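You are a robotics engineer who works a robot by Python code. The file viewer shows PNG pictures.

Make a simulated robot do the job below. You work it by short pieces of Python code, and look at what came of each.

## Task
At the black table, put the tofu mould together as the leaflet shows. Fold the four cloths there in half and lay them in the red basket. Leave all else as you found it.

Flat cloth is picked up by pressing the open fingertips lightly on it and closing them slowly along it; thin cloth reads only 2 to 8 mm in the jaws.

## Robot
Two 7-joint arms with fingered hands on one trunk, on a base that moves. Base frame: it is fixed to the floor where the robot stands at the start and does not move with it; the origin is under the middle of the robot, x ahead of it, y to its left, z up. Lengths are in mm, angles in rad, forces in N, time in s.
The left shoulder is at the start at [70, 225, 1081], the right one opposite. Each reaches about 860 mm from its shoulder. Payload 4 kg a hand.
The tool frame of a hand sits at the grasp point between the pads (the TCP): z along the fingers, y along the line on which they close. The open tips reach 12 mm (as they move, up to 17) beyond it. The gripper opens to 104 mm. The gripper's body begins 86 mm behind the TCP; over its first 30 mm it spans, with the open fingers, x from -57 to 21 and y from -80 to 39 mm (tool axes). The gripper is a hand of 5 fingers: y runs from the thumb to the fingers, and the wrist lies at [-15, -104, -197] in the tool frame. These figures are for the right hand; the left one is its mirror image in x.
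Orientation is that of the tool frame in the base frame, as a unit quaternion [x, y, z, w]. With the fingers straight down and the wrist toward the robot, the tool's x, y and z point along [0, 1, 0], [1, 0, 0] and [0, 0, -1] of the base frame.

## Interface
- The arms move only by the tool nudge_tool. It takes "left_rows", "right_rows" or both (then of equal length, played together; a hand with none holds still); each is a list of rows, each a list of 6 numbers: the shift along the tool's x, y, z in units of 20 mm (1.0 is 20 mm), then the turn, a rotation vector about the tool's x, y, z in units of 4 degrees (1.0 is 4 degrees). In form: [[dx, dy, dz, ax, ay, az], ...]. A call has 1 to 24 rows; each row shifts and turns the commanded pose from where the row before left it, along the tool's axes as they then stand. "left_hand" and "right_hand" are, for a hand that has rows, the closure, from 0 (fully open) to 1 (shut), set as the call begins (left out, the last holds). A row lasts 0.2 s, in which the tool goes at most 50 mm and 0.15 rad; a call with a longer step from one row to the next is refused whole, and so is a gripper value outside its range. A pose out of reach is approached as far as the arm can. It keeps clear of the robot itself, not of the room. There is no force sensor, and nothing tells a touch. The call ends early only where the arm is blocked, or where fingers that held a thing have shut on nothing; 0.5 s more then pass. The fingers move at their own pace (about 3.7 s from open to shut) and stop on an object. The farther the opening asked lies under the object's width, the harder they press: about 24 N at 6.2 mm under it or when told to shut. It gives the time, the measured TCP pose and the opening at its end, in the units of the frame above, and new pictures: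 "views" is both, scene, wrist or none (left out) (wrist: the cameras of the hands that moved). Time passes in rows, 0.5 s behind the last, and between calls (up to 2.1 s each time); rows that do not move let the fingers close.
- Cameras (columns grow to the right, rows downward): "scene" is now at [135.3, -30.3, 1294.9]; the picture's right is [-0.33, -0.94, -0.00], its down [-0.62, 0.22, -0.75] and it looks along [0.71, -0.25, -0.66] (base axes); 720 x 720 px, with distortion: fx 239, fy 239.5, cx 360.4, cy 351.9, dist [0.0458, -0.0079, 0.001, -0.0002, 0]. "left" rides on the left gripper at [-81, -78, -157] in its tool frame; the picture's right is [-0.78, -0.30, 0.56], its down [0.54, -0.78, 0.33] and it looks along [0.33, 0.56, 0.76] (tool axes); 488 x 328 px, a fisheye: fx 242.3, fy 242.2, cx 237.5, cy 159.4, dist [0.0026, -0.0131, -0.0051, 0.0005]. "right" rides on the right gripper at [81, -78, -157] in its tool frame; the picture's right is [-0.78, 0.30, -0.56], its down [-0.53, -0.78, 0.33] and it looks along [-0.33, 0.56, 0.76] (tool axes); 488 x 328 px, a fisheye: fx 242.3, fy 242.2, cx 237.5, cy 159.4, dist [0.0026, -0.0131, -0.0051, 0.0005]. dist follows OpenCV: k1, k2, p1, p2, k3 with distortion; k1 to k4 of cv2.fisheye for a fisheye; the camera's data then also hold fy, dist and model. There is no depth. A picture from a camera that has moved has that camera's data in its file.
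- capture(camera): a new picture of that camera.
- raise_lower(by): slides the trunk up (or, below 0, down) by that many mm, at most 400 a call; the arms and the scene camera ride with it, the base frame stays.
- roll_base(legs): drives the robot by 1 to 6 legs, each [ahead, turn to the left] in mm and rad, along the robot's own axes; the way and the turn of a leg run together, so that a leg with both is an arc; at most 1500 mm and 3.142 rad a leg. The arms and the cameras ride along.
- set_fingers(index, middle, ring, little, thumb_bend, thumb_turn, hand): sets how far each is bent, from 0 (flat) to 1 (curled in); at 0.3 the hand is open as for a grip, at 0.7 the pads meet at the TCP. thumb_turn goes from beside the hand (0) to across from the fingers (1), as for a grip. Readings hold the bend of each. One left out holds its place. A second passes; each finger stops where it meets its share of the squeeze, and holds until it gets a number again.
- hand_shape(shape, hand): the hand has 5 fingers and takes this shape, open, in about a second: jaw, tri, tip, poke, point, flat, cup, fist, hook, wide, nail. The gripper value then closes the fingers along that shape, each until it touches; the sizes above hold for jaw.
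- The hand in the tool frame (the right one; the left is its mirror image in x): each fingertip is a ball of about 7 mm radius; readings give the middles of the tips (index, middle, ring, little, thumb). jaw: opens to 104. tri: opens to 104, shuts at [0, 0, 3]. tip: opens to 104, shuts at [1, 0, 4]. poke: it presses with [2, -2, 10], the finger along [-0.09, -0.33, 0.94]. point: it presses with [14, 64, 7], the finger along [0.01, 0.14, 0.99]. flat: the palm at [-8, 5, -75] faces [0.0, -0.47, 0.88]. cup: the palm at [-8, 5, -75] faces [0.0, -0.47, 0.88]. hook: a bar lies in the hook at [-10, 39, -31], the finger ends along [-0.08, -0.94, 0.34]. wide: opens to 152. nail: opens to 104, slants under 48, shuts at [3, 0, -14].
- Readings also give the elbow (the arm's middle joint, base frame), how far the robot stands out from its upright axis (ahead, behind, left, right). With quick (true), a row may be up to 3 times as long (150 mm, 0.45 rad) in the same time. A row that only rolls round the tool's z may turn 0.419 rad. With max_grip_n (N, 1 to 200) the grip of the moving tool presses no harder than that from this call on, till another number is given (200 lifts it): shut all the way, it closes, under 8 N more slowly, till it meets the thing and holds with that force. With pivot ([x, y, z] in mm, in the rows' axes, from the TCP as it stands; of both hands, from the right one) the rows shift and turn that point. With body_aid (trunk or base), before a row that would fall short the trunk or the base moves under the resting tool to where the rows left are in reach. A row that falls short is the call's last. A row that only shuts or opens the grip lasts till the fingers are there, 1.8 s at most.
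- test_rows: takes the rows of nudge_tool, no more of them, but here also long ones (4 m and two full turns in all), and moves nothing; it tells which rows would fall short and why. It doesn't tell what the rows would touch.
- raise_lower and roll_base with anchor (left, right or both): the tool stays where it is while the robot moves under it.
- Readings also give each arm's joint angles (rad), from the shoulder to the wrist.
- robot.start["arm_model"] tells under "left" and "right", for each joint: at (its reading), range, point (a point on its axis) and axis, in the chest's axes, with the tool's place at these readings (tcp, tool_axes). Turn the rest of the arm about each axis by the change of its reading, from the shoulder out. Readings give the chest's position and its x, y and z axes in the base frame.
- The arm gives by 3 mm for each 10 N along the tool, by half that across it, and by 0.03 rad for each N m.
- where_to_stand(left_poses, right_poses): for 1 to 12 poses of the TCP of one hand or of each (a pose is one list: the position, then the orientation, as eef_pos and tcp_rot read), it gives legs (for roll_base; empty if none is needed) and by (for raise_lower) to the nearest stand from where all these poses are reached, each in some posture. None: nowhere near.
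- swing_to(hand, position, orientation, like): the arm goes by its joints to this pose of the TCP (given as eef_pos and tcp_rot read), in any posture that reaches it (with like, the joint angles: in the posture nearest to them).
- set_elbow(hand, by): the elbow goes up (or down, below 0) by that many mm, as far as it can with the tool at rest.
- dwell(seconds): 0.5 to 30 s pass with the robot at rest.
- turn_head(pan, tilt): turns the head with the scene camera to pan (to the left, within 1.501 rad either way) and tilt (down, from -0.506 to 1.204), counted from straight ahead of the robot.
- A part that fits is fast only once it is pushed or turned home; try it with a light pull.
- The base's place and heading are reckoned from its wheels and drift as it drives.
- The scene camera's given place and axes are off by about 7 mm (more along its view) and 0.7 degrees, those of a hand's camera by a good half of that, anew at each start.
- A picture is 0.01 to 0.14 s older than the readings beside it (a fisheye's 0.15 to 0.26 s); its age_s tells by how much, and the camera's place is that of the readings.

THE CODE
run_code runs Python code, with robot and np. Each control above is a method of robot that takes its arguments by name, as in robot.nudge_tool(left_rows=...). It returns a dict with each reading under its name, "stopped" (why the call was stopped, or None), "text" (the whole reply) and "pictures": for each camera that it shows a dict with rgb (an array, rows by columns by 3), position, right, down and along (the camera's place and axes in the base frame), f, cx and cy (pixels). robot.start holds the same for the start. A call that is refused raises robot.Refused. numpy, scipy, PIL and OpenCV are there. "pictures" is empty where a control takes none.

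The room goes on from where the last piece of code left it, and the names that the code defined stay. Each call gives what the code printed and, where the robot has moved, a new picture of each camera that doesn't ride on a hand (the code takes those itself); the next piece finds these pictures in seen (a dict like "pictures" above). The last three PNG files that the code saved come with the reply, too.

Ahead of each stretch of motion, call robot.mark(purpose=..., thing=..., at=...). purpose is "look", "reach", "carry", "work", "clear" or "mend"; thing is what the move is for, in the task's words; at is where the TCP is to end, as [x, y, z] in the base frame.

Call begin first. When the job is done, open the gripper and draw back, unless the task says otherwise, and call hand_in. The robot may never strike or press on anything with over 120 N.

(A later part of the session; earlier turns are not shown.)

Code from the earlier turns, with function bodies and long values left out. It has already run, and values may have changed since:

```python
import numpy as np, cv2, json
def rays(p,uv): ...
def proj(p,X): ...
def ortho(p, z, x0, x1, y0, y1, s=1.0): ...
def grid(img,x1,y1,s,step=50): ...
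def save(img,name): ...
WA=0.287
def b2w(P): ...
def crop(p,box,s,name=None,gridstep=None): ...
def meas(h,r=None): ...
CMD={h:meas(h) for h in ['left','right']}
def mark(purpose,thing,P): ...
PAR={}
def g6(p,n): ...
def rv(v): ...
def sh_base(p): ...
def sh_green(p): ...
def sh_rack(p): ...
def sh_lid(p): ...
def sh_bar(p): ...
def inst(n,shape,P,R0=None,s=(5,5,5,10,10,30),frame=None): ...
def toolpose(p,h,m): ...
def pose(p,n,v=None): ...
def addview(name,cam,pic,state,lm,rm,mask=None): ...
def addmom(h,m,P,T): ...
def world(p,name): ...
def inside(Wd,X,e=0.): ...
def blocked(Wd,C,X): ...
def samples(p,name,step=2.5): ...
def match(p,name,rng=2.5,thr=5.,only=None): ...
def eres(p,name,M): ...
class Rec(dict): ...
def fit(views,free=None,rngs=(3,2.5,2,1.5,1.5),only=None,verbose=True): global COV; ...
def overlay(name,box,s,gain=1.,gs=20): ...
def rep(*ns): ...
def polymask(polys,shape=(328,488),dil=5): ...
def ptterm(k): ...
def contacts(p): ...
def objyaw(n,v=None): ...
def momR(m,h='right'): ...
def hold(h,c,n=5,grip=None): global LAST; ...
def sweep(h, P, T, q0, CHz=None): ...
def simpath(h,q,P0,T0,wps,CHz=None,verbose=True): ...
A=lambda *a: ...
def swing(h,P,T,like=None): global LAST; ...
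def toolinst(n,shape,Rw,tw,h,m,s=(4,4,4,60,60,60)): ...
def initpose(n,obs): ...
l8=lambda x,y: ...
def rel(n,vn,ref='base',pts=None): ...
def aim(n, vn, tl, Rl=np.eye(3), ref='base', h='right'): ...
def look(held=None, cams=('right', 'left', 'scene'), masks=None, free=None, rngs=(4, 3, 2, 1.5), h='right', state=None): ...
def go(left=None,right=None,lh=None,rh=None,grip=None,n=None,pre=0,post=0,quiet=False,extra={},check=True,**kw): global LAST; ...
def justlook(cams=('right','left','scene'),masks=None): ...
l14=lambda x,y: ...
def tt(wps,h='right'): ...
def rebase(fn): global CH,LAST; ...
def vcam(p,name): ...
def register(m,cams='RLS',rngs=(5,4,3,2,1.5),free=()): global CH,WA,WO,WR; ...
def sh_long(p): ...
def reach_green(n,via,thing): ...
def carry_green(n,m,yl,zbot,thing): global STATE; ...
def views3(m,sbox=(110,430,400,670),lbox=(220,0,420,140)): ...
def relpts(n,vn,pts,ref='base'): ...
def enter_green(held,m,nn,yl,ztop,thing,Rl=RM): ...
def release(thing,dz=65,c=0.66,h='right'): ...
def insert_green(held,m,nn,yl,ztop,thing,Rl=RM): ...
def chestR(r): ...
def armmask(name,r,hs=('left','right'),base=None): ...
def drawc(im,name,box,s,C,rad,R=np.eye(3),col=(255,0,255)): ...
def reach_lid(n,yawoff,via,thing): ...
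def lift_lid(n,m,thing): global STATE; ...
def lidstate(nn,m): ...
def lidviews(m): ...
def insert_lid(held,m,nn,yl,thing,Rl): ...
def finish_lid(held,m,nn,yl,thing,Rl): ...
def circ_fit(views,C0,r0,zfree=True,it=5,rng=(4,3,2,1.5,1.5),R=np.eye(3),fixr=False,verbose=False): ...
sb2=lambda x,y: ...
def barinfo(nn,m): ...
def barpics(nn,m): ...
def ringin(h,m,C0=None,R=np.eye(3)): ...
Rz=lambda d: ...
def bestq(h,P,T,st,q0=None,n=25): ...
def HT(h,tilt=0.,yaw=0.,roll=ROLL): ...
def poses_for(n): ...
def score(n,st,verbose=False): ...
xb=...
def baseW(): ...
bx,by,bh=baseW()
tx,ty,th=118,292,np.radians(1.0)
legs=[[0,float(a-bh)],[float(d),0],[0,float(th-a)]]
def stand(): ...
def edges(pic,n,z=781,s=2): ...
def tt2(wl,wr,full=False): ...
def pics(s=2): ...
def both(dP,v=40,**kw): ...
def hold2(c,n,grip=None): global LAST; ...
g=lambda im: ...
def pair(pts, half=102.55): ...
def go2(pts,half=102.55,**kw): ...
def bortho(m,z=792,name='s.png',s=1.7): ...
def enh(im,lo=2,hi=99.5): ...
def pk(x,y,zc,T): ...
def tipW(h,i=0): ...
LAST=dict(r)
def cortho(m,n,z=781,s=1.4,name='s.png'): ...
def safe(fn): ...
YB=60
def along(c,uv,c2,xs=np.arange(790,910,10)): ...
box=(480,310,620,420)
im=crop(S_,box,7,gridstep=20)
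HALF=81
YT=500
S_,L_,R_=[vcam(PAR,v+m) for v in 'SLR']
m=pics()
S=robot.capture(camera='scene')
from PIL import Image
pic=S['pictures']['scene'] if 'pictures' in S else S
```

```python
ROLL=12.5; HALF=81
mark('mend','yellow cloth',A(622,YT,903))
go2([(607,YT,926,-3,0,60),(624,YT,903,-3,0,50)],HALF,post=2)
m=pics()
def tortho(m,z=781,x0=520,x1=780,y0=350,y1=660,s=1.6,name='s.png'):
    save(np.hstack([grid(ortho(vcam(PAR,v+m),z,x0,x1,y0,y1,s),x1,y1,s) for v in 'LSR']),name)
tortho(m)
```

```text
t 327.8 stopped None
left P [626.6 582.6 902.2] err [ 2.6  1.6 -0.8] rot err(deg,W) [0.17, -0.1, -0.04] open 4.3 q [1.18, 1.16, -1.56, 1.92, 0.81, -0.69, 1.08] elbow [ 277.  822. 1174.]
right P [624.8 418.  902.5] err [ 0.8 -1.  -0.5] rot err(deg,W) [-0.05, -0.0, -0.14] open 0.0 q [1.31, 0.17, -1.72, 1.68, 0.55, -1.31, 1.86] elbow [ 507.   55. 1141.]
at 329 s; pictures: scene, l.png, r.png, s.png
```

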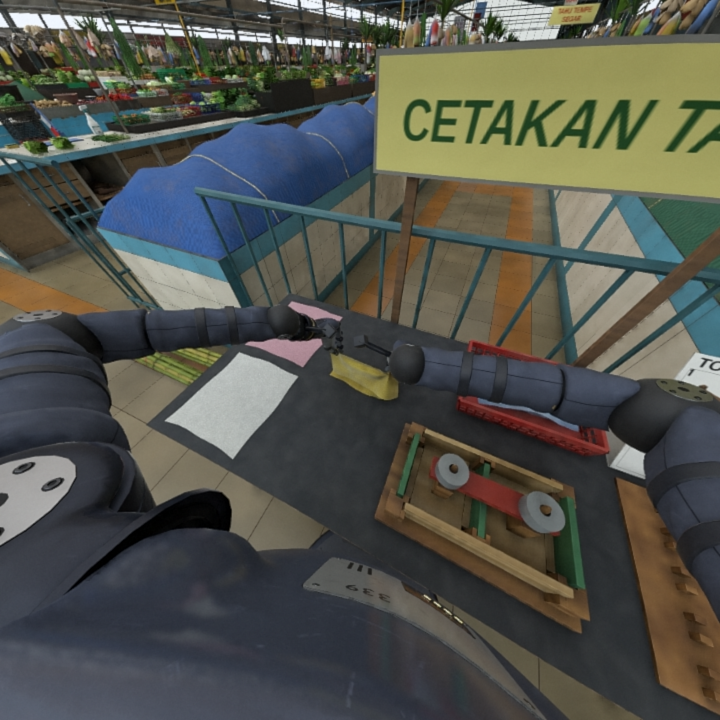

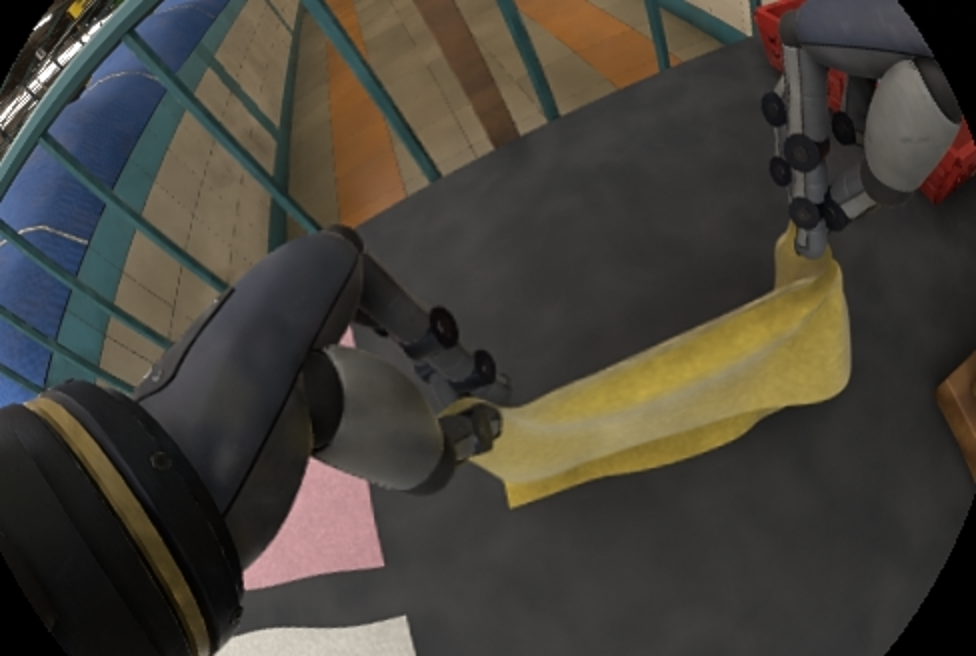

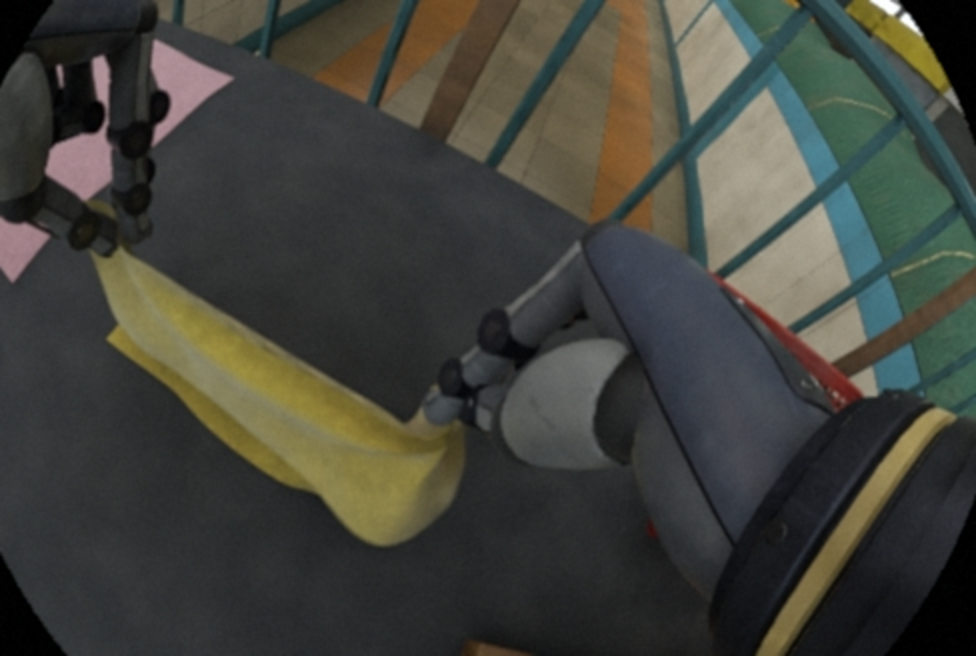

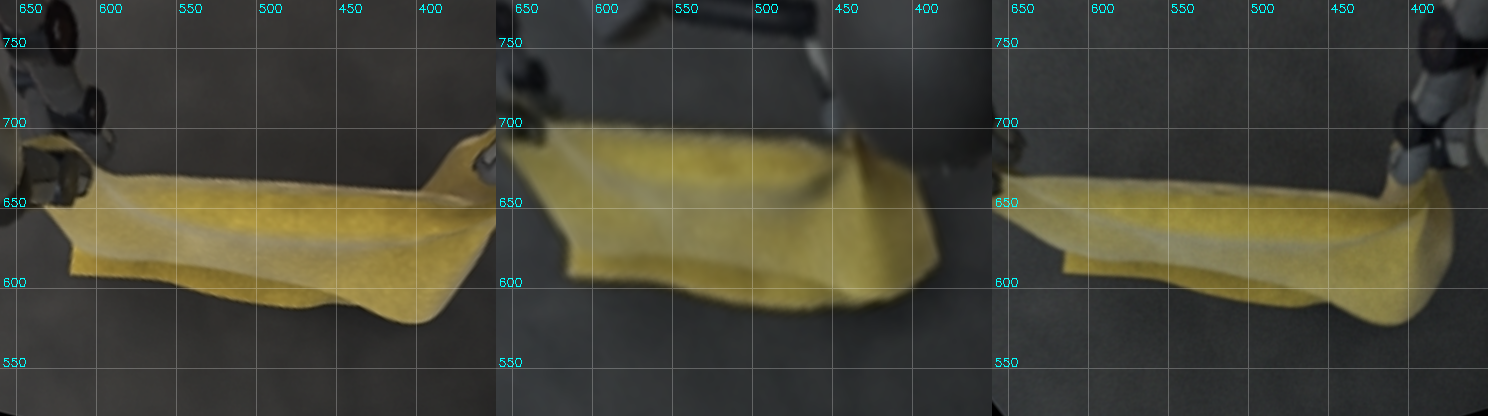

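```python
mark('mend','yellow cloth',A(612,YT,878))
go2([(610,YT,893,-3,0,50),(612,YT,878,-3,0,50)],HALF,post=2)
m=pics(); tortho(m)
```

```text
t 329.7 stopped None
left P [613.7 582.7 877.3] err [ 1.7  1.7 -0.7] rot err(deg,W) [0.17, -0.1, -0.04] open 4.3 q [1.12, 1.17, -1.57, 1.92, 0.71, -0.65, 1.14] elbow [ 272.  823. 1166.]
right P [612.4 418.5 878.2] err [ 0.4 -0.5  0.2] rot err(deg,W) [-0.05, -0.0, -0.14] open 0.0 q [1.27, 0.16, -1.77, 1.68, 0.5, -1.3, 1.9] elbow [ 504.   58. 1130.]
at 330 s; pictures: scene, l.png, r.png, s.png
```

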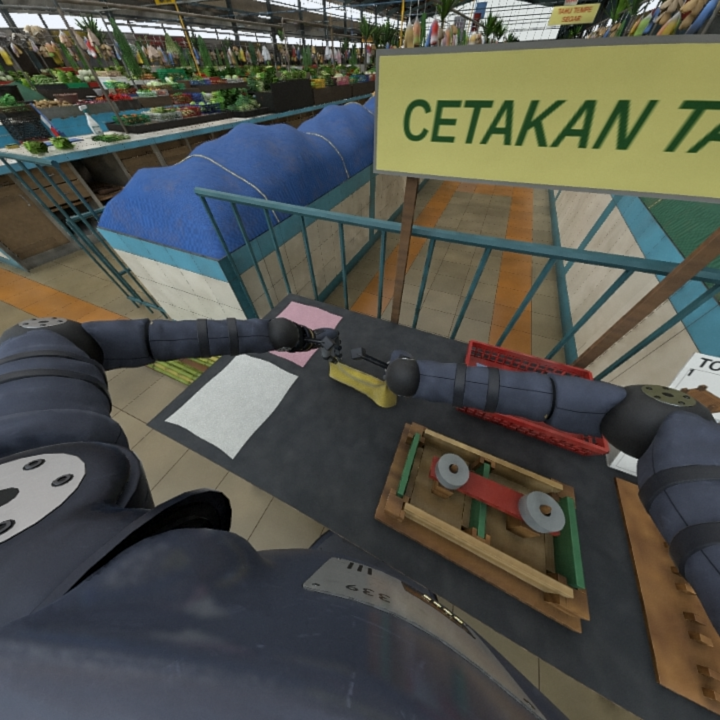

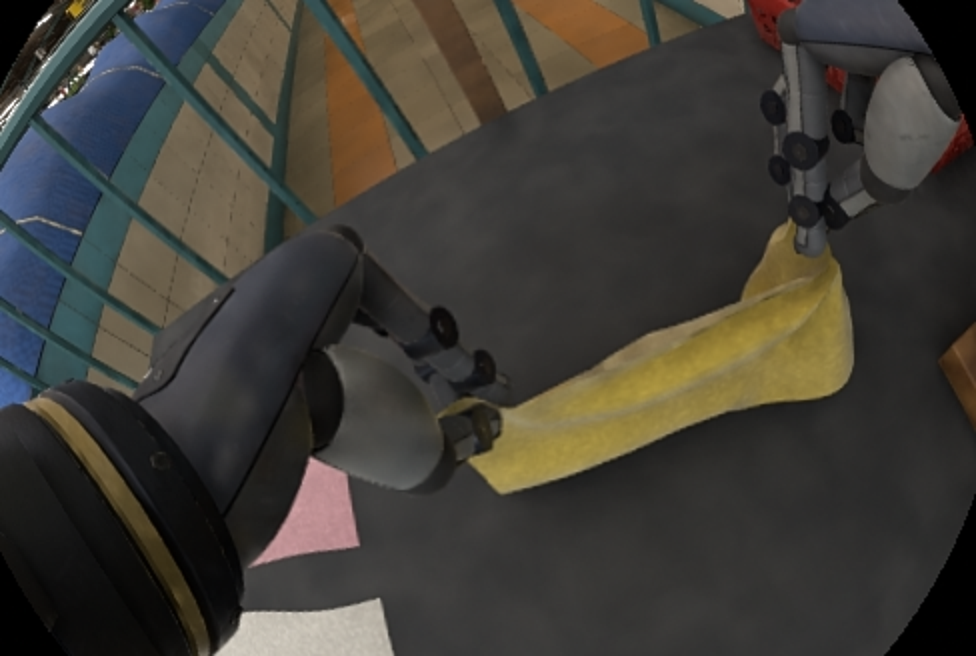

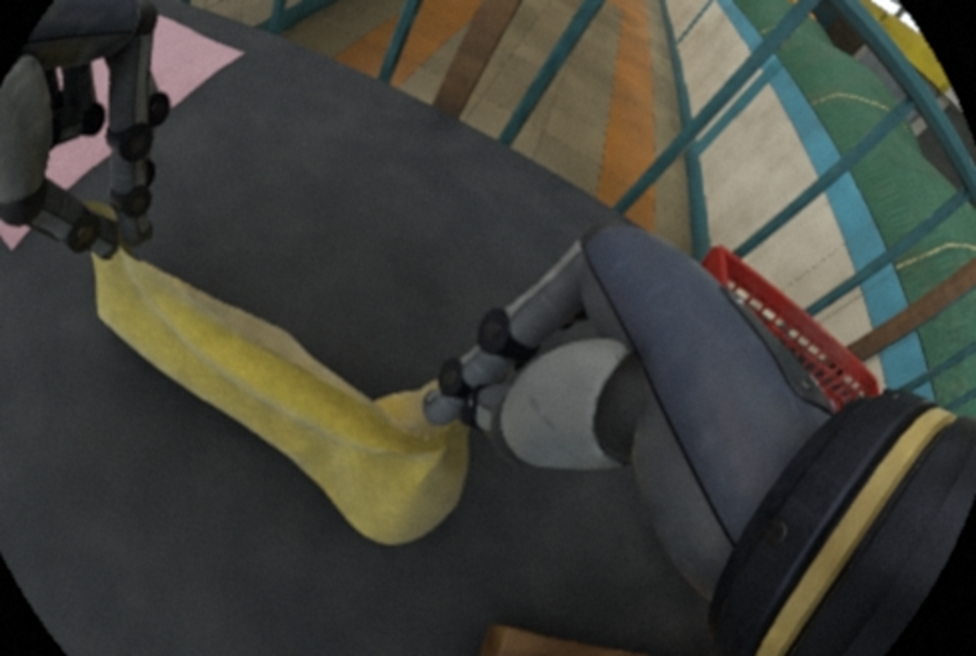

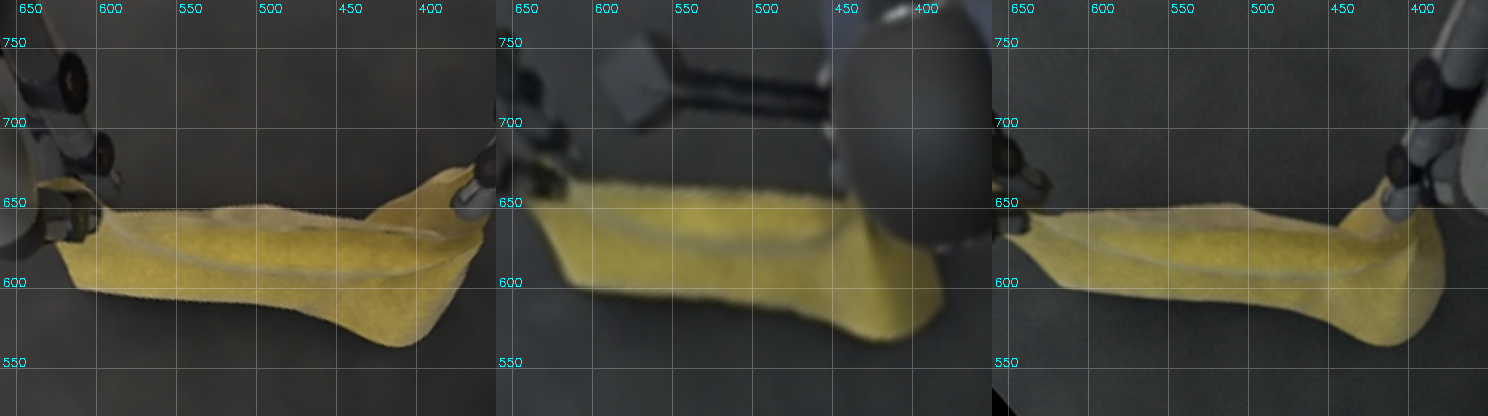

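```python
mark('mend','yellow cloth',A(668,YT,838))
go2([(640,YT,862,-3,0,60),(668,YT,838,-3,0,60)],HALF,post=2)
m=pics(); tortho(m)
```

```text
t 331.0 stopped None
left P [671.  582.6 837.9] err [ 3.   1.6 -0.1] rot err(deg,W) [0.17, -0.1, -0.04] open 4.3 q [1.13, 0.99, -1.62, 1.65, 0.78, -0.55, 1.07] elbow [ 318.  796. 1146.]
right P [668.8 418.  837.2] err [ 0.8 -1.  -0.8] rot err(deg,W) [-0.05, -0.0, -0.14] open 0.0 q [1.22, 0.12, -1.77, 1.42, 0.49, -1.11, 1.81] elbow [ 499.   69. 1114.]
at 331 s; pictures: scene, l.png, r.png, s.png
```

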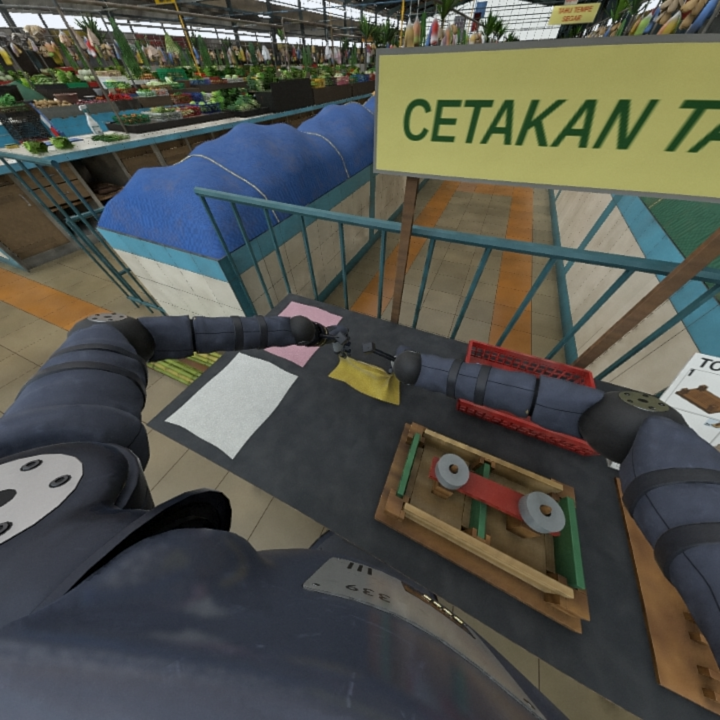

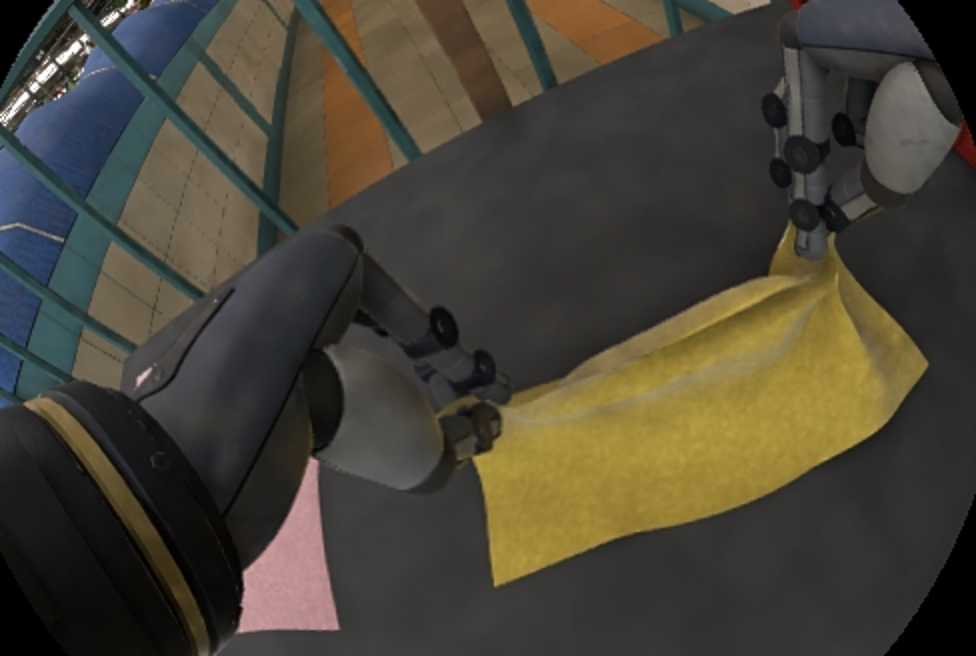

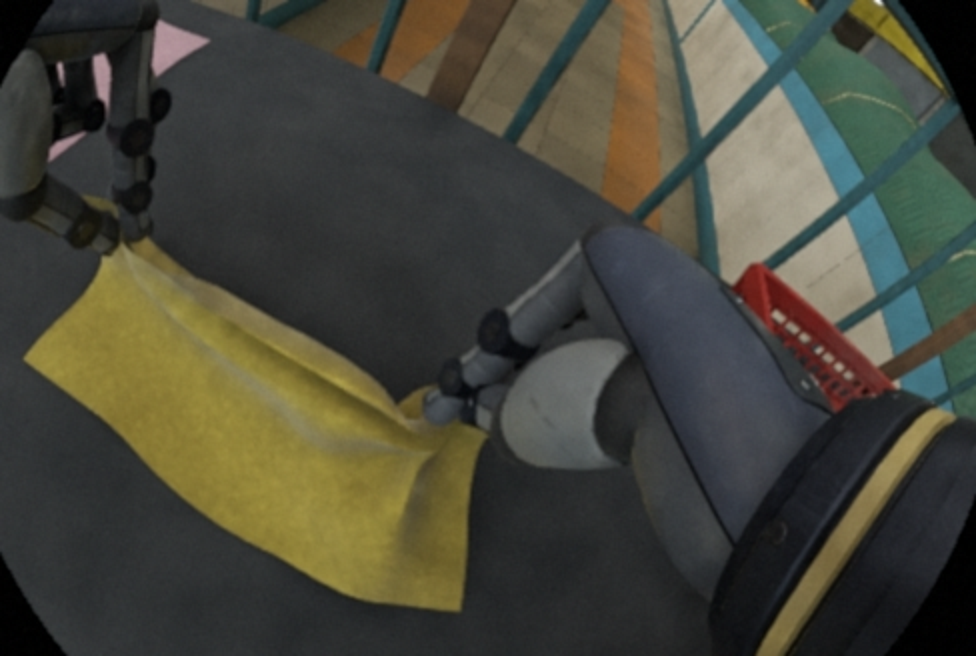

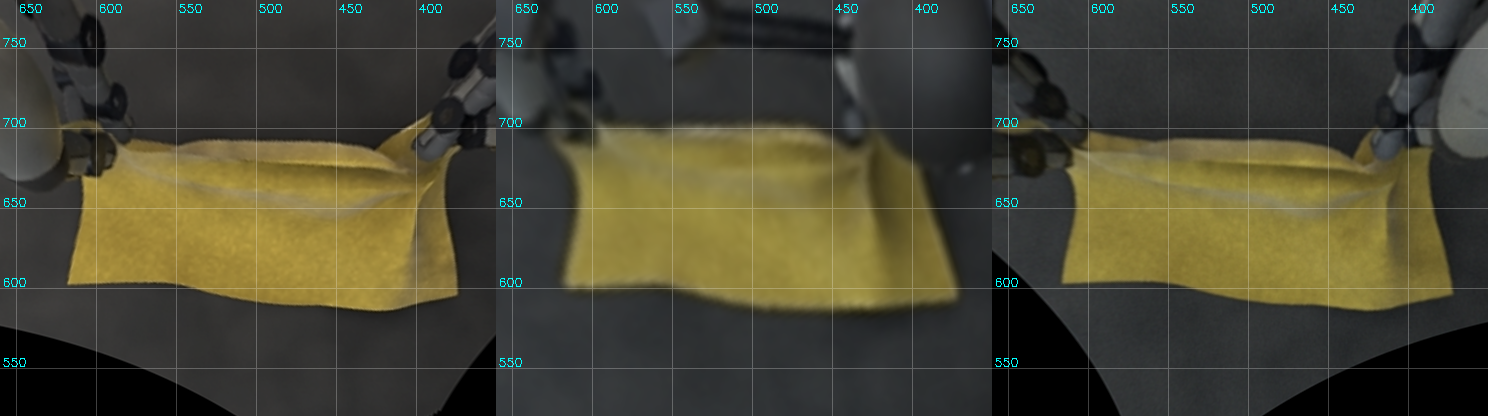

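```python
mark('mend','yellow cloth',A(712,YT,803))
go2([(694,YT,818,-3,0,60),(712,YT,803,-3,0,50)],HALF,post=2)
m=pics(); tortho(m)
```

```text
t 332.2 stopped None
left P [714.3 582.7 802.4] err [ 2.3  1.7 -0.6] rot err(deg,W) [0.17, -0.1, -0.04] open 4.3 q [1.13, 0.84, -1.66, 1.38, 0.89, -0.44, 0.95] elbow [ 354.  766. 1129.]
right P [712.2 418.4 802.2] err [ 0.2 -0.6 -0.8] rot err(deg,W) [-0.02, 0.14, -0.03] open 0.0 q [1.18, 0.05, -1.79, 1.16, 0.52, -0.93, 1.73] elbow [ 493.   93. 1102.]
at 332 s; pictures: scene, l.png, r.png, s.png
```

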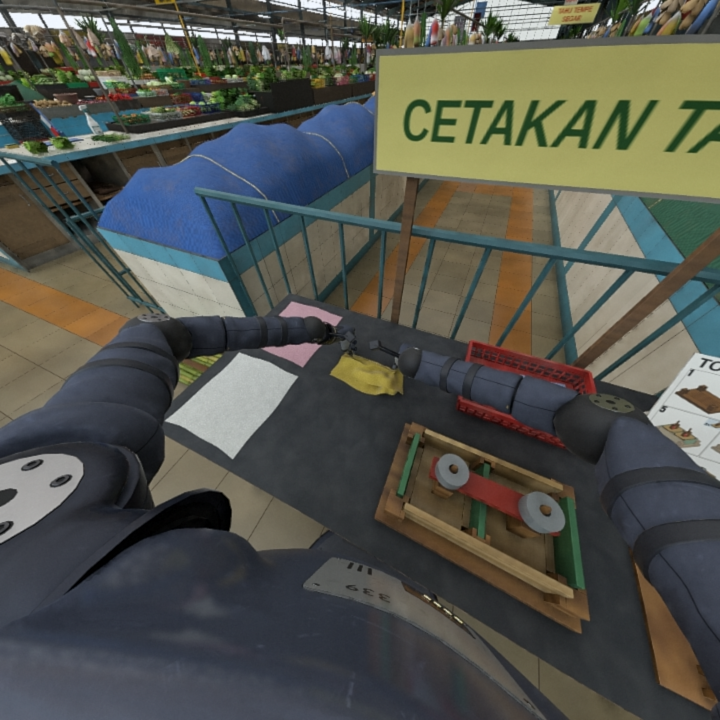

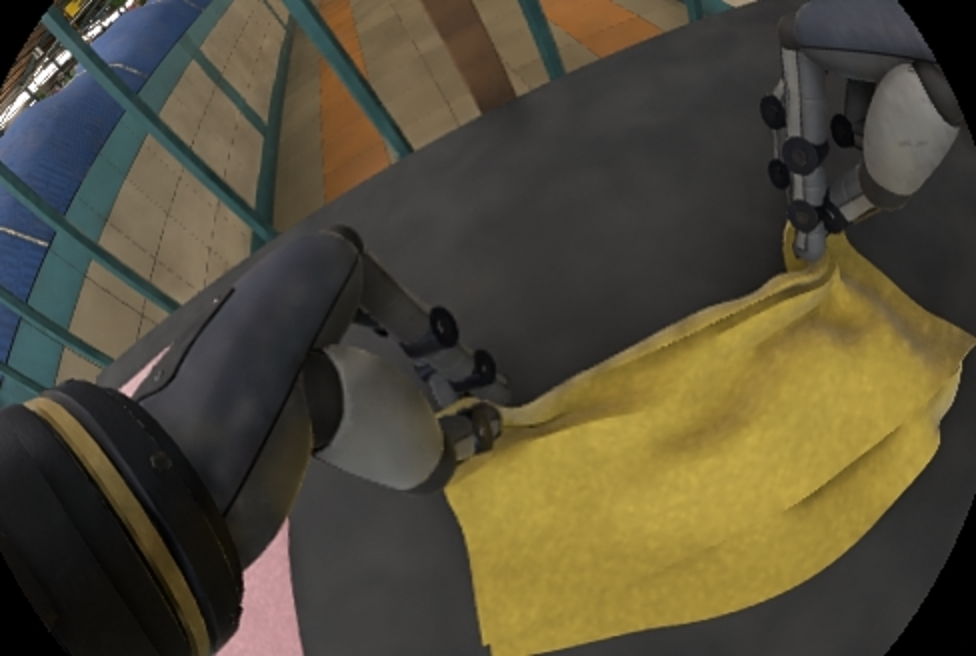

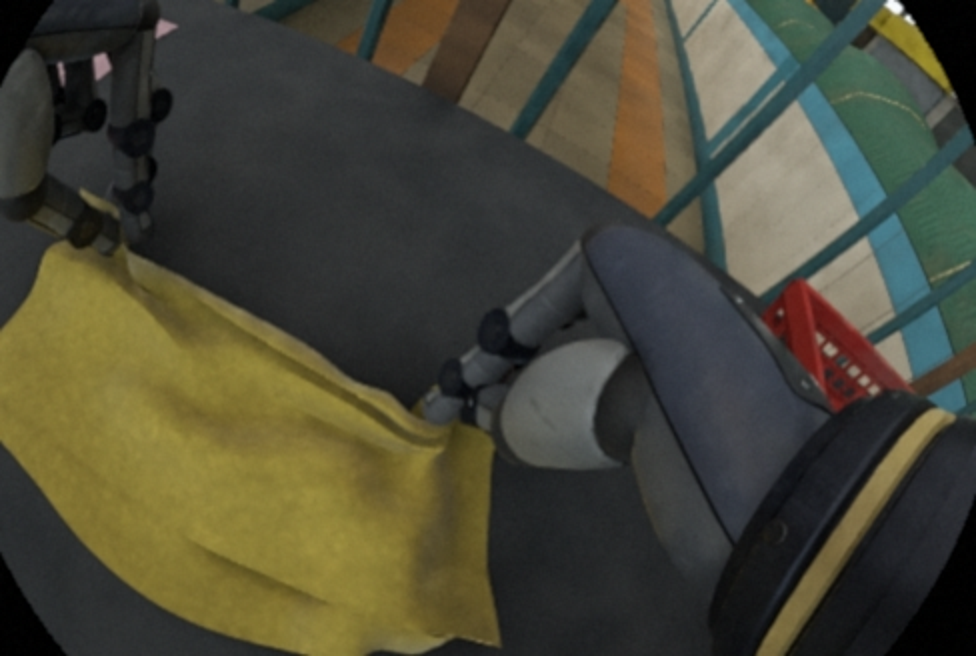

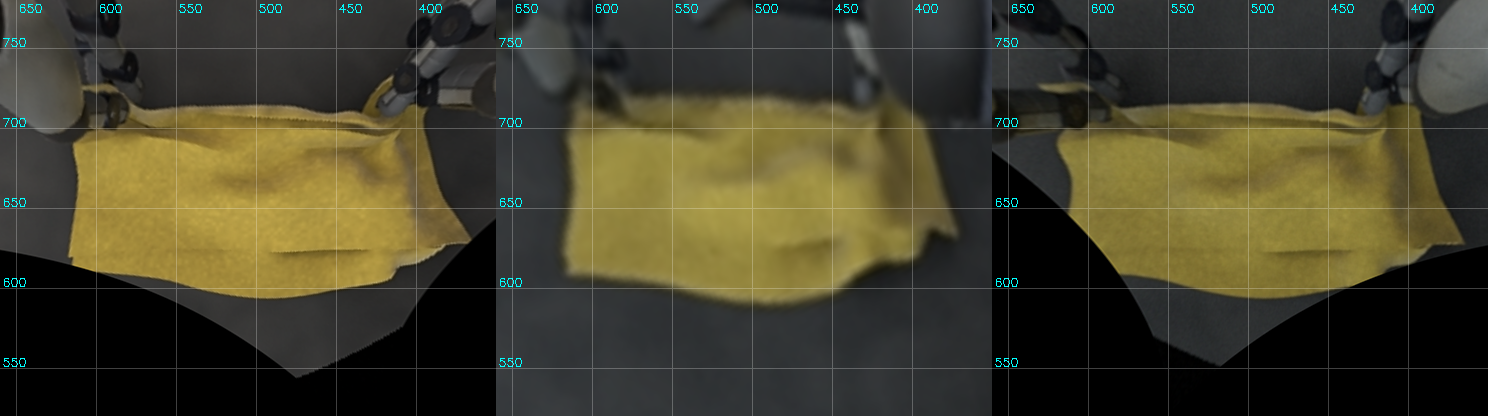

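```python
mark('clear','yellow cloth',A(712,YT,830))
r=hold2(0.68,5)
if r['stopped']:
    for h in ('left','right'): CMD[h]=meas(h)
go2([(710,YT,832,-3,0,60)],HALF,post=2)
m=pics(); tortho(m)
```

```text
t 333.9 stopped None
left P [714.5 583.  803.2] err [2.5 2.  0.2] rot err(deg,W) [0.17, -0.1, -0.04] open 34.2 q [1.13, 0.84, -1.66, 1.38, 0.89, -0.44, 0.95] elbow [ 354.  766. 1129.]
right P [712.2 418.1 802.7] err [ 0.2 -0.9 -0.3] rot err(deg,W) [-0.04, -0.02, -0.04] open 35.7 q [1.18, 0.05, -1.79, 1.16, 0.52, -0.93, 1.73] elbow [ 493.   92. 1102.]
[[-7.5, 23.9, 3.4], [9.1, 22.4, 3.7], [25.3, -6.5, -55.5], [35.7, -7.7, -62.3], [-1.1, -25.3, 3.5]] [[9.3, 24.1, 4.0], [-8.7, 24.0, 4.1], [-25.2, -6.8, -54.8], [-35.9, -8.2, -61.8], [0.5, -24.7, 2.7]]
t 335.1 stopped None
left P [712.1 582.5 832.1] err [2.1 1.5 0.1] rot err(deg,W) [0.17, -0.1, -0.04] open 34.2 q [1.17, 0.88, -1.65, 1.46, 0.92, -0.5, 0.94] elbow [ 348.  774. 1142.]
right P [710.3 418.6 832. ] err [ 0.3 -0.4 -0. ] rot err(deg,W) [-0.05, -0.0, -0.14] open 35.7 q [1.22, 0.08, -1.76, 1.24, 0.55, -0.99, 1.71] elbow [ 499.   84. 1115.]
at 335 s; pictures: scene, l.png, r.png, s.png
```

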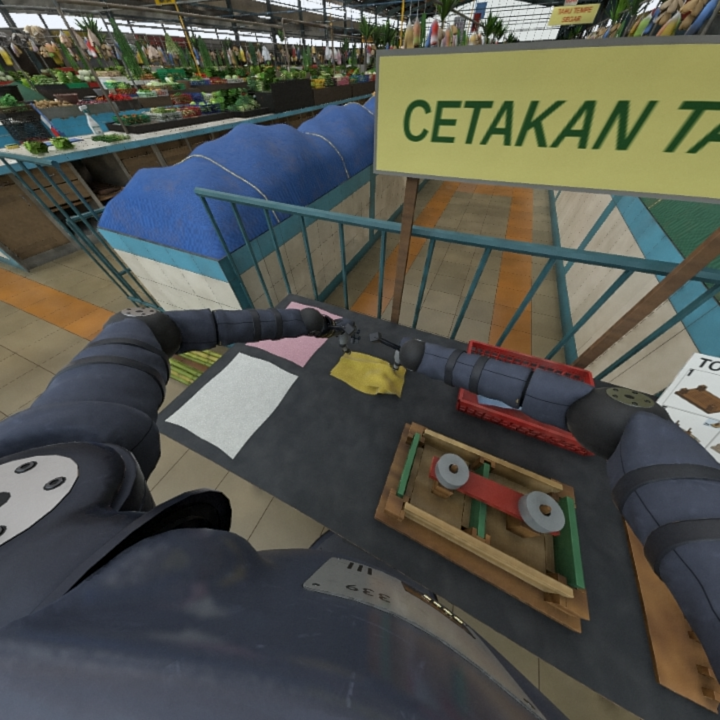

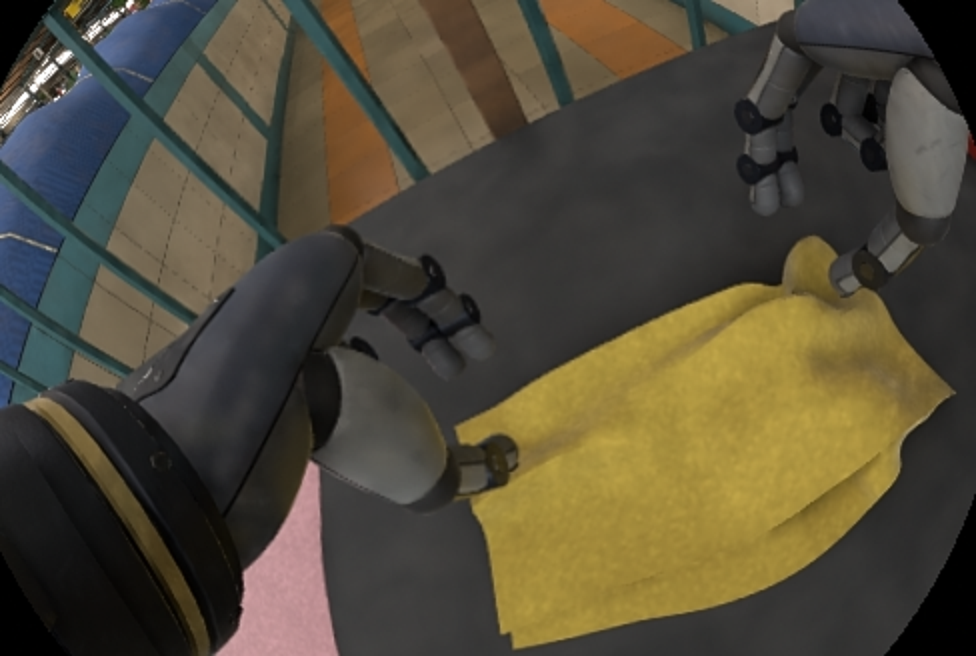

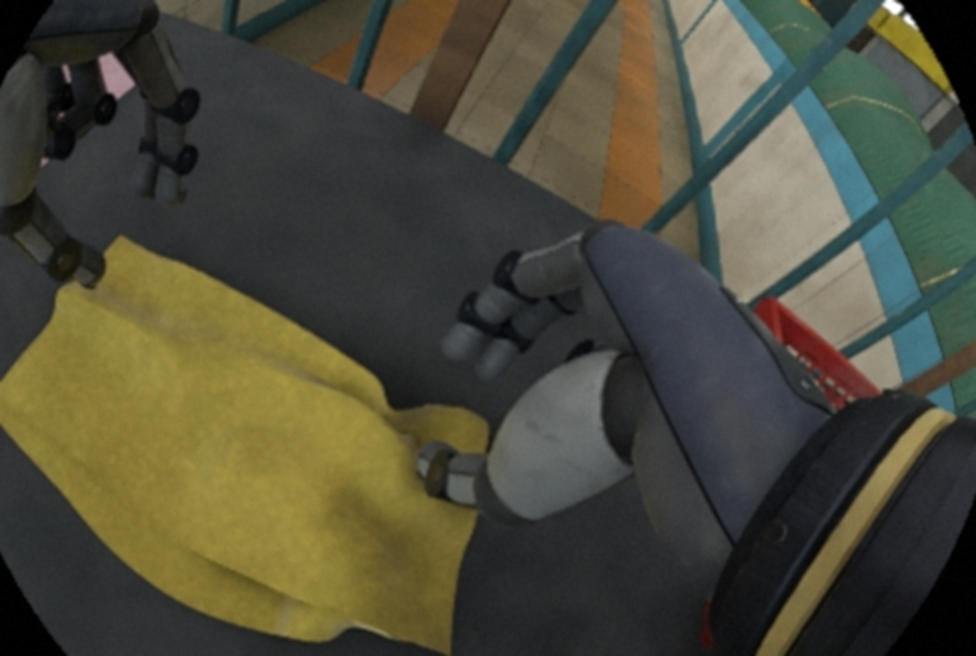

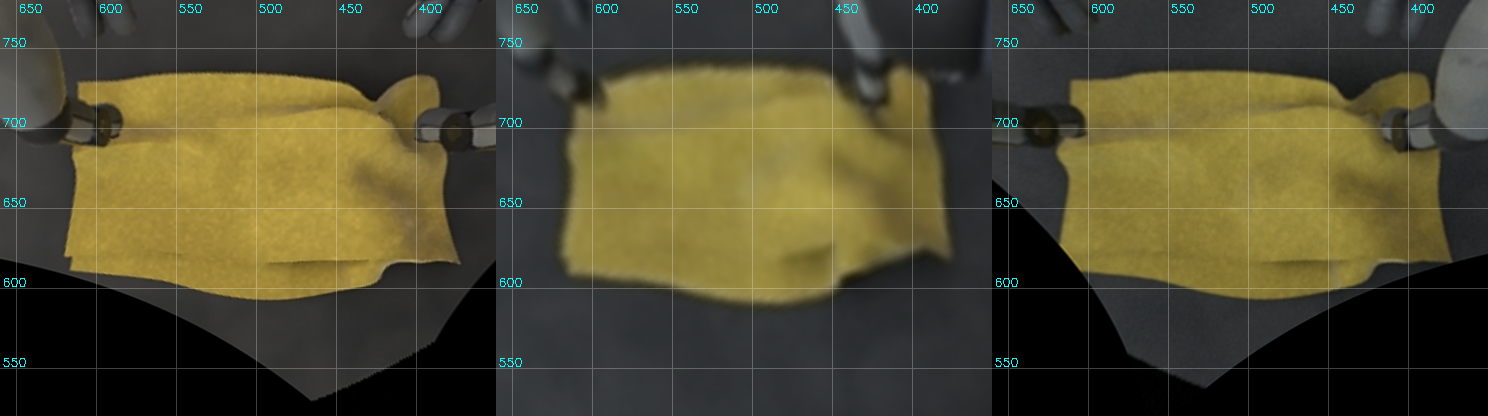

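```python
print(baseW(), stand())
print({k:v for k,v in LAST.items() if k not in('pictures','text')})
```

```text
(np.float64(104.08837001840021), np.float64(292.1903723433563), np.float64(0.0653809238085804)) (np.float64(103.94070888458633), np.float64(290.25434646812596), np.float64(3.7460509948980576), np.float64(1230.1))
{'stopped': None, 'time_s': 335.1, 'left_eef_pos': [881.2, -75.4, 832.1], 'left_tcp_rot': [0.599, 0.793, -0.043, 0.102], 'left_opening': 34.2, 'left_shape': 'tri', 'left_bend': [0.57, 0.57, 0.95, 0.97, 0.56, 1.0], 'left_fingertips': [[-7.5, 23.9, 3.4], [9.1, 22.4, 3.7], [25.3, -6.5, -55.5], [35.7, -7.7, -62.3], [-1.1, -25.3, 3.5]], 'left_joint angles': [1.171, 0.883, -1.646, 1.461, 0.915, -0.501, 0.942], 'left_elbow': [478.0, 7.0, 1142.0], 'right_eef_pos': [925.3, -233.3, 832.0], 'right_tcp_rot': [0.595, 0.796, 0.086, -0.071], 'right_opening': 35.7, 'right_shape': 'tri', 'right_bend': [0.57, 0.57, 0.95, 0.96, 0.56, 1.0], 'right_fingertips': [[9.3, 24.1, 4.0], [-8.7, 24.0, 4.1], [-25.2, -6.8, -54.8], [-35.9, -8.2, -61.8], [0.5, -24.7, 2.7]], 'right_joint angles': [1.223, 0.082, -1.759, 1.236, 0.546, -0.99, 1.709], 'right_elbow': [816.0, -614.0, 1115.0], "left joints allow a turn about the tool's z of": [0.175, -2.443], "right joints allow a turn about the tool's z of": [1.047, -1.047], 'trunk travel left (down, up)': [-726.0, 214.0], 'robot x, y, heading': [378.7, -524.3, 0.349], 'stands out': [690.0, 270.0, 540.0, 310.0], 'chest position': [379.3, -526.6, 1230.9], 'chest axes': [[0.9389, 0.3443, 0.0], [-0.3443, 0.9389, -0.0001], [0.0, 0.0001, 1.0]], 'head pan, tilt': [0.349, 0.85]}
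at 335 s; pictures: none, as the robot has not moved
```

```python
def sc(poses,st,verbose=False):
    out=[]
    for x,y,z,tl,half,roll in poses:
        w=9
        for h,s in (('left',1),('right',-1)):
            q,e,mg,el,wr=bestq(h,A(x,y+s*half,z),HT(h,tl,0,roll),st,n=10)
            if e>2e-3: mg=-e
            w=min(w,mg,q[3]-0.35)
            if verbose: print(h,(x,y,z),np.round(q,2).tolist(),'e %.3f mg %.2f'%(e,mg),'elbow',el.round(),'wrist',wr.round())
        out.append(round(float(w),2))
    return out
PS=[(705,60,800,0,85,11),(810,60,890,-10,85,11),(700,60,930,-5,100,5),(815,60,825,-15,100,5),(700,60,1012,-10,100,5),(725,500,795,0,100,5),(745,832,790,0,100,5),(425,836,790,0,100,5)]
for st in [(104,290,3.7,1230),(104,290,-11,1230),(175,290,-10,1230),(175,370,-15,1230),(175,445,-22,1230),(175,445,-22,1180),(175,445,-10,1200),(175,445,20,1200)]:
    print(st,sc(PS,st))
```

```text
(104, 290, 3.7, 1230) [0.2, 0.04, 0.29, -0.35, 0.32, 0.41, -1.41, -1.31]
(104, 290, -11, 1230) [0.58, 0.53, 0.57, 0.46, 0.47, -0.15, -2.28, -1.57]
(175, 290, -10, 1230) [0.61, 0.59, 0.43, 0.54, 0.34, 0.19, -2.04, -1.45]
(175, 370, -15, 1230) [0.47, 0.47, 0.41, 0.41, 0.32, 0.32, -1.85, -0.98]
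(175, 445, -22, 1230) [0.39, 0.33, 0.41, 0.14, 0.31, 0.37, -1.37, -0.53]
(175, 445, -22, 1180) [0.42, 0.43, 0.37, 0.37, 0.3, 0.39, -1.32, -0.56]
(175, 445, -10, 1200) [0.11, 0.06, 0.15, -0.2, 0.16, 0.59, -0.79, -0.45]
(175, 445, 20, 1200) [-1.18, -1.24, -1.07, -1.2, -1.01, 0.53, 0.31, 0.1]
at 335 s; pictures: none, as the robot has not moved
```

```python
print(robot.start['text'][:3000])
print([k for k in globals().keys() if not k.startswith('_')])
import os; print(sorted(os.listdir('.')))
```

```text
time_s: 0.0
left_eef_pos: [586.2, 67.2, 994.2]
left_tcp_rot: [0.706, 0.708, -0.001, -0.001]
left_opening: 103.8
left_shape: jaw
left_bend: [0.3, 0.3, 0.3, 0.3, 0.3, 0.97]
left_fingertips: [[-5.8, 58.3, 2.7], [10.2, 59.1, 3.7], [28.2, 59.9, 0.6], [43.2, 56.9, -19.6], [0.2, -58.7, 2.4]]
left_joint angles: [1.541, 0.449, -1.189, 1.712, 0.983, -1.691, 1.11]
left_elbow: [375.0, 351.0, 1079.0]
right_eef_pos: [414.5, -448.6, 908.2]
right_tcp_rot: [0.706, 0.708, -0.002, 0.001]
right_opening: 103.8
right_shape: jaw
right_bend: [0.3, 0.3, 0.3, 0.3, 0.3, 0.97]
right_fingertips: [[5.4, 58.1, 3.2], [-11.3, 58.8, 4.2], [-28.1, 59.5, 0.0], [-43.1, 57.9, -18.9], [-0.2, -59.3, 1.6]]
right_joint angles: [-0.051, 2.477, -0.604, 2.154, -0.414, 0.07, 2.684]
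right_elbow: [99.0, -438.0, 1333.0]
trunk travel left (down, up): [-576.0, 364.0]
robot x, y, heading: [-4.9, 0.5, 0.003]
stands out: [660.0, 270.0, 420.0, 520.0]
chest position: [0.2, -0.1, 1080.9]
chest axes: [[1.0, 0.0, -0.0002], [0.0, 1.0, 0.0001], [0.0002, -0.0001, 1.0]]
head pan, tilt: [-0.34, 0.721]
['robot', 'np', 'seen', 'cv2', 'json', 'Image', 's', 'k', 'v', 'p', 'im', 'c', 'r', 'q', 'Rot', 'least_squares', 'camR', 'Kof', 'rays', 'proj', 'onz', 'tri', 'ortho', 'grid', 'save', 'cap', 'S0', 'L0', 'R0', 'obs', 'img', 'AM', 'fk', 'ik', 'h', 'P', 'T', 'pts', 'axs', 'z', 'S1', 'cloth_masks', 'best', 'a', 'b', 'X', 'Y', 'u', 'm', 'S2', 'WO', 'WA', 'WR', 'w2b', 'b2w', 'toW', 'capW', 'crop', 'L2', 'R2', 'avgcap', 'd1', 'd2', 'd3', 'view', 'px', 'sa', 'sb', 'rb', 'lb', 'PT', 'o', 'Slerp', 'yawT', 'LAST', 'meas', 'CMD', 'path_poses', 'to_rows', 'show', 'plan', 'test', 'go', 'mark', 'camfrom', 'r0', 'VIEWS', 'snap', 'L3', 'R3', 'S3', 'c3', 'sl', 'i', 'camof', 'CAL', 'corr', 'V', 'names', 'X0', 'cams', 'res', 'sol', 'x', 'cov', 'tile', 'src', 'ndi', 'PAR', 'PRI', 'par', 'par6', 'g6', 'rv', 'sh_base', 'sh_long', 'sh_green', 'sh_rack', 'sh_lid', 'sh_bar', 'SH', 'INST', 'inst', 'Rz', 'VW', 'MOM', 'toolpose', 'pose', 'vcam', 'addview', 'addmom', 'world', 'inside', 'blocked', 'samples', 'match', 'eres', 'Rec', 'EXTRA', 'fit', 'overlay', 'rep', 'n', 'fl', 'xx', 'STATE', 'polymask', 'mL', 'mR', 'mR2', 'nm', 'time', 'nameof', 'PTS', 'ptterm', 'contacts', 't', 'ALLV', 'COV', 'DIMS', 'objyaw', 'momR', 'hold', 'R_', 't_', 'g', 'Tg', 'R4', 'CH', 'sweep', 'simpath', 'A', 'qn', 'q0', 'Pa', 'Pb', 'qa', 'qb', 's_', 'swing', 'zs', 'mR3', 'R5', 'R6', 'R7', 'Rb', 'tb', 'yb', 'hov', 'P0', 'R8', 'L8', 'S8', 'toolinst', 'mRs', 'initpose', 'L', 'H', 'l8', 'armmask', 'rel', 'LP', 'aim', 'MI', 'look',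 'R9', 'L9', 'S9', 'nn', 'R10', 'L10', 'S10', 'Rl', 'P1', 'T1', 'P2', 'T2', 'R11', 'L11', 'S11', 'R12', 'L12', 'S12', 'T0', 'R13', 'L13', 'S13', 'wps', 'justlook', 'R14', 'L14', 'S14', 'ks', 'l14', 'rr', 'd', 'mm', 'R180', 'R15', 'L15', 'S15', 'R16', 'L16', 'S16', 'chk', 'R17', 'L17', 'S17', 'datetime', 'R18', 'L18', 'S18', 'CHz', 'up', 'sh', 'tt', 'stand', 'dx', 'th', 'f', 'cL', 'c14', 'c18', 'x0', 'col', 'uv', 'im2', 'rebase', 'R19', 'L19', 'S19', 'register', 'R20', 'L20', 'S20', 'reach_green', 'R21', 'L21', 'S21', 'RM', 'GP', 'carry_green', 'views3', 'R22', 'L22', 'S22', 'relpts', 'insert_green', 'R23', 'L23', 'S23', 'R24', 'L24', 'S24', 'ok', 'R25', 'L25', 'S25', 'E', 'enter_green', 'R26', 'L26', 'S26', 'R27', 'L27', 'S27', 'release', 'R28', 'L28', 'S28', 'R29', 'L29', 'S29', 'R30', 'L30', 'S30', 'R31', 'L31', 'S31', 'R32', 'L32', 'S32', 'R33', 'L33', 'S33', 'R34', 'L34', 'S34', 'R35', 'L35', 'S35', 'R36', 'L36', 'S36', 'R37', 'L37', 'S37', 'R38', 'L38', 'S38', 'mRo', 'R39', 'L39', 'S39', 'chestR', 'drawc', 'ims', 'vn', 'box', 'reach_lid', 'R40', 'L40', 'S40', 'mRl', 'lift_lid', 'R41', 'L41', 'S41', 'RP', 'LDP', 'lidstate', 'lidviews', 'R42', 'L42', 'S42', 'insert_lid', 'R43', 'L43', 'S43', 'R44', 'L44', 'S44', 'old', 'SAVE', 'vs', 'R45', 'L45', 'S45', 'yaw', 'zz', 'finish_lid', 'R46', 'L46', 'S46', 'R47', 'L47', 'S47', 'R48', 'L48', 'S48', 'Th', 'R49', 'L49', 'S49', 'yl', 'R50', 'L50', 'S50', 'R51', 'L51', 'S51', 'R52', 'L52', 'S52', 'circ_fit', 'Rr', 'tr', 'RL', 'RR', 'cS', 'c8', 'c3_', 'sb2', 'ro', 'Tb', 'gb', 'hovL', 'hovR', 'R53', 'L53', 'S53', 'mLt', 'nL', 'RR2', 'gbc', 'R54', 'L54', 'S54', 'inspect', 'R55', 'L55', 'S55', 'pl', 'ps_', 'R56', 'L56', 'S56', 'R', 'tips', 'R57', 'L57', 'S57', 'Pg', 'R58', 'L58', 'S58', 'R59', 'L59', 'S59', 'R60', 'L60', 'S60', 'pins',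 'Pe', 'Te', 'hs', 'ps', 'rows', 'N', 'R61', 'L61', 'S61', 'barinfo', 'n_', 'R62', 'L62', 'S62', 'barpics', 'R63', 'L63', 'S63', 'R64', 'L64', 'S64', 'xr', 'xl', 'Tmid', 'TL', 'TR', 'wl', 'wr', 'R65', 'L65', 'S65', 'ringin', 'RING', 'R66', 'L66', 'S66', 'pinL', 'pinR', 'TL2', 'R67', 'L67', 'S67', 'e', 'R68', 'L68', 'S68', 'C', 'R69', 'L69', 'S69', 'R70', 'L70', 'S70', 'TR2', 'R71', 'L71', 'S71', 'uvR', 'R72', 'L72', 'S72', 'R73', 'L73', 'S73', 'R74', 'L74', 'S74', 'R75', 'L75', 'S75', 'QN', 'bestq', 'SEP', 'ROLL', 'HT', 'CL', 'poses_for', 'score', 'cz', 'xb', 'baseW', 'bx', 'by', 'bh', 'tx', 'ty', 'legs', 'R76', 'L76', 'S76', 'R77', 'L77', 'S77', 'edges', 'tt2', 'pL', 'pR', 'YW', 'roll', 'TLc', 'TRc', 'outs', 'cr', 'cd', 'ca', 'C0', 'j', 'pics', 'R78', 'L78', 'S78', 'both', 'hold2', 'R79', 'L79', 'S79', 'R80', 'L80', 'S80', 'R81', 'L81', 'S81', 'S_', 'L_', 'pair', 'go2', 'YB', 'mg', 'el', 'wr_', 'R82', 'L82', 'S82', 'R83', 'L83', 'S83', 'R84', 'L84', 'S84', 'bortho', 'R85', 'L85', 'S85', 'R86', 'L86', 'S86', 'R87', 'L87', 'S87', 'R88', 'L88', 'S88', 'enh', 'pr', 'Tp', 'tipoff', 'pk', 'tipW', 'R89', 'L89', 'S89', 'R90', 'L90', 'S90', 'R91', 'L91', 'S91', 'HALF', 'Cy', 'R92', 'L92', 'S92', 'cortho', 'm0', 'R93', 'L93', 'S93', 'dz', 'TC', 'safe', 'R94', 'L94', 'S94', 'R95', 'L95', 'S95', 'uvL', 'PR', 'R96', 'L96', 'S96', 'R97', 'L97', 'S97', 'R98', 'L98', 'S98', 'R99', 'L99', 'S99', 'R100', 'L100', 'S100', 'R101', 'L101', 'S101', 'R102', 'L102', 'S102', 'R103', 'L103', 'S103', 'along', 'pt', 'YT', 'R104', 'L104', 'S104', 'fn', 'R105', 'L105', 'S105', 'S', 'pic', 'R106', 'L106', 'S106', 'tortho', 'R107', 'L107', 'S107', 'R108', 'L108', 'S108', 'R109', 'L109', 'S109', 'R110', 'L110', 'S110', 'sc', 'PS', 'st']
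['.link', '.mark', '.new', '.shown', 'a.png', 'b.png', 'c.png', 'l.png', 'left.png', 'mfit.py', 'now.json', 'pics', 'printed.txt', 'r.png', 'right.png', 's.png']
at 335 s; pictures: none, as the robot has not moved
```

```python
print(b2w(A(0,0,0)),WA)
print(xb,bx,by,bh,tx,ty,legs)
c=[]
for k,v in list(globals().items()):
    if isinstance(v,dict) and 'rgb' in v and k[0] in 'LR' and k[1:].isdigit():
        d=A(0,100,700)-np.array(v['position']); d/=np.linalg.norm(d)
        c.append((round(float(np.degrees(np.arccos(d@np.array(v['along']))))),k))
print(sorted(c)[:10])
```

```text
[-112.8  901.5    0. ] 0.2836190761914196
60 125.01928040671372 9.232478896772957 0.1166338888128024 118 292 [[0, 1.478980844060767], [282.85462925024234, 0], [0, -1.5781614403536262]]
[(12, 'R53'), (12, 'R54'), (12, 'R55'), (12, 'R56'), (12, 'R57'), (12, 'R58'), (12, 'R59'), (12, 'R60'), (12, 'R61'), (12, 'R62')]
at 335 s; pictures: none, as the robot has not moved
```

```python
print(R53['position'],R53['along'])
Image.fromarray(R53['rgb'].astype(np.uint8)).resize((1220,820),Image.BICUBIC).save('a.png')
print(c[:20] if False else sorted(c)[:30])
```

```text
[ 368.5 -178.6 1057.2] [-0.5  0.4 -0.8]
[(12, 'R53'), (12, 'R54'), (12, 'R55'), (12, 'R56'), (12, 'R57'), (12, 'R58'), (12, 'R59'), (12, 'R60'), (12, 'R61'), (12, 'R62'), (12, 'R63'), (12, 'R64'), (14, 'R14'), (15, 'R15'), (15, 'R16'), (16, 'R17'), (18, 'L58'), (18, 'L59'), (18, 'L60'), (18, 'R18'), (18, 'R19'), (18, 'R20'), (21, 'R65'), (21, 'R66'), (21, 'R67'), (21, 'R68'), (21, 'R69'), (21, 'R70'), (29, 'R21'), (29, 'R28')]
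at 335 s; pictures: a.png
```

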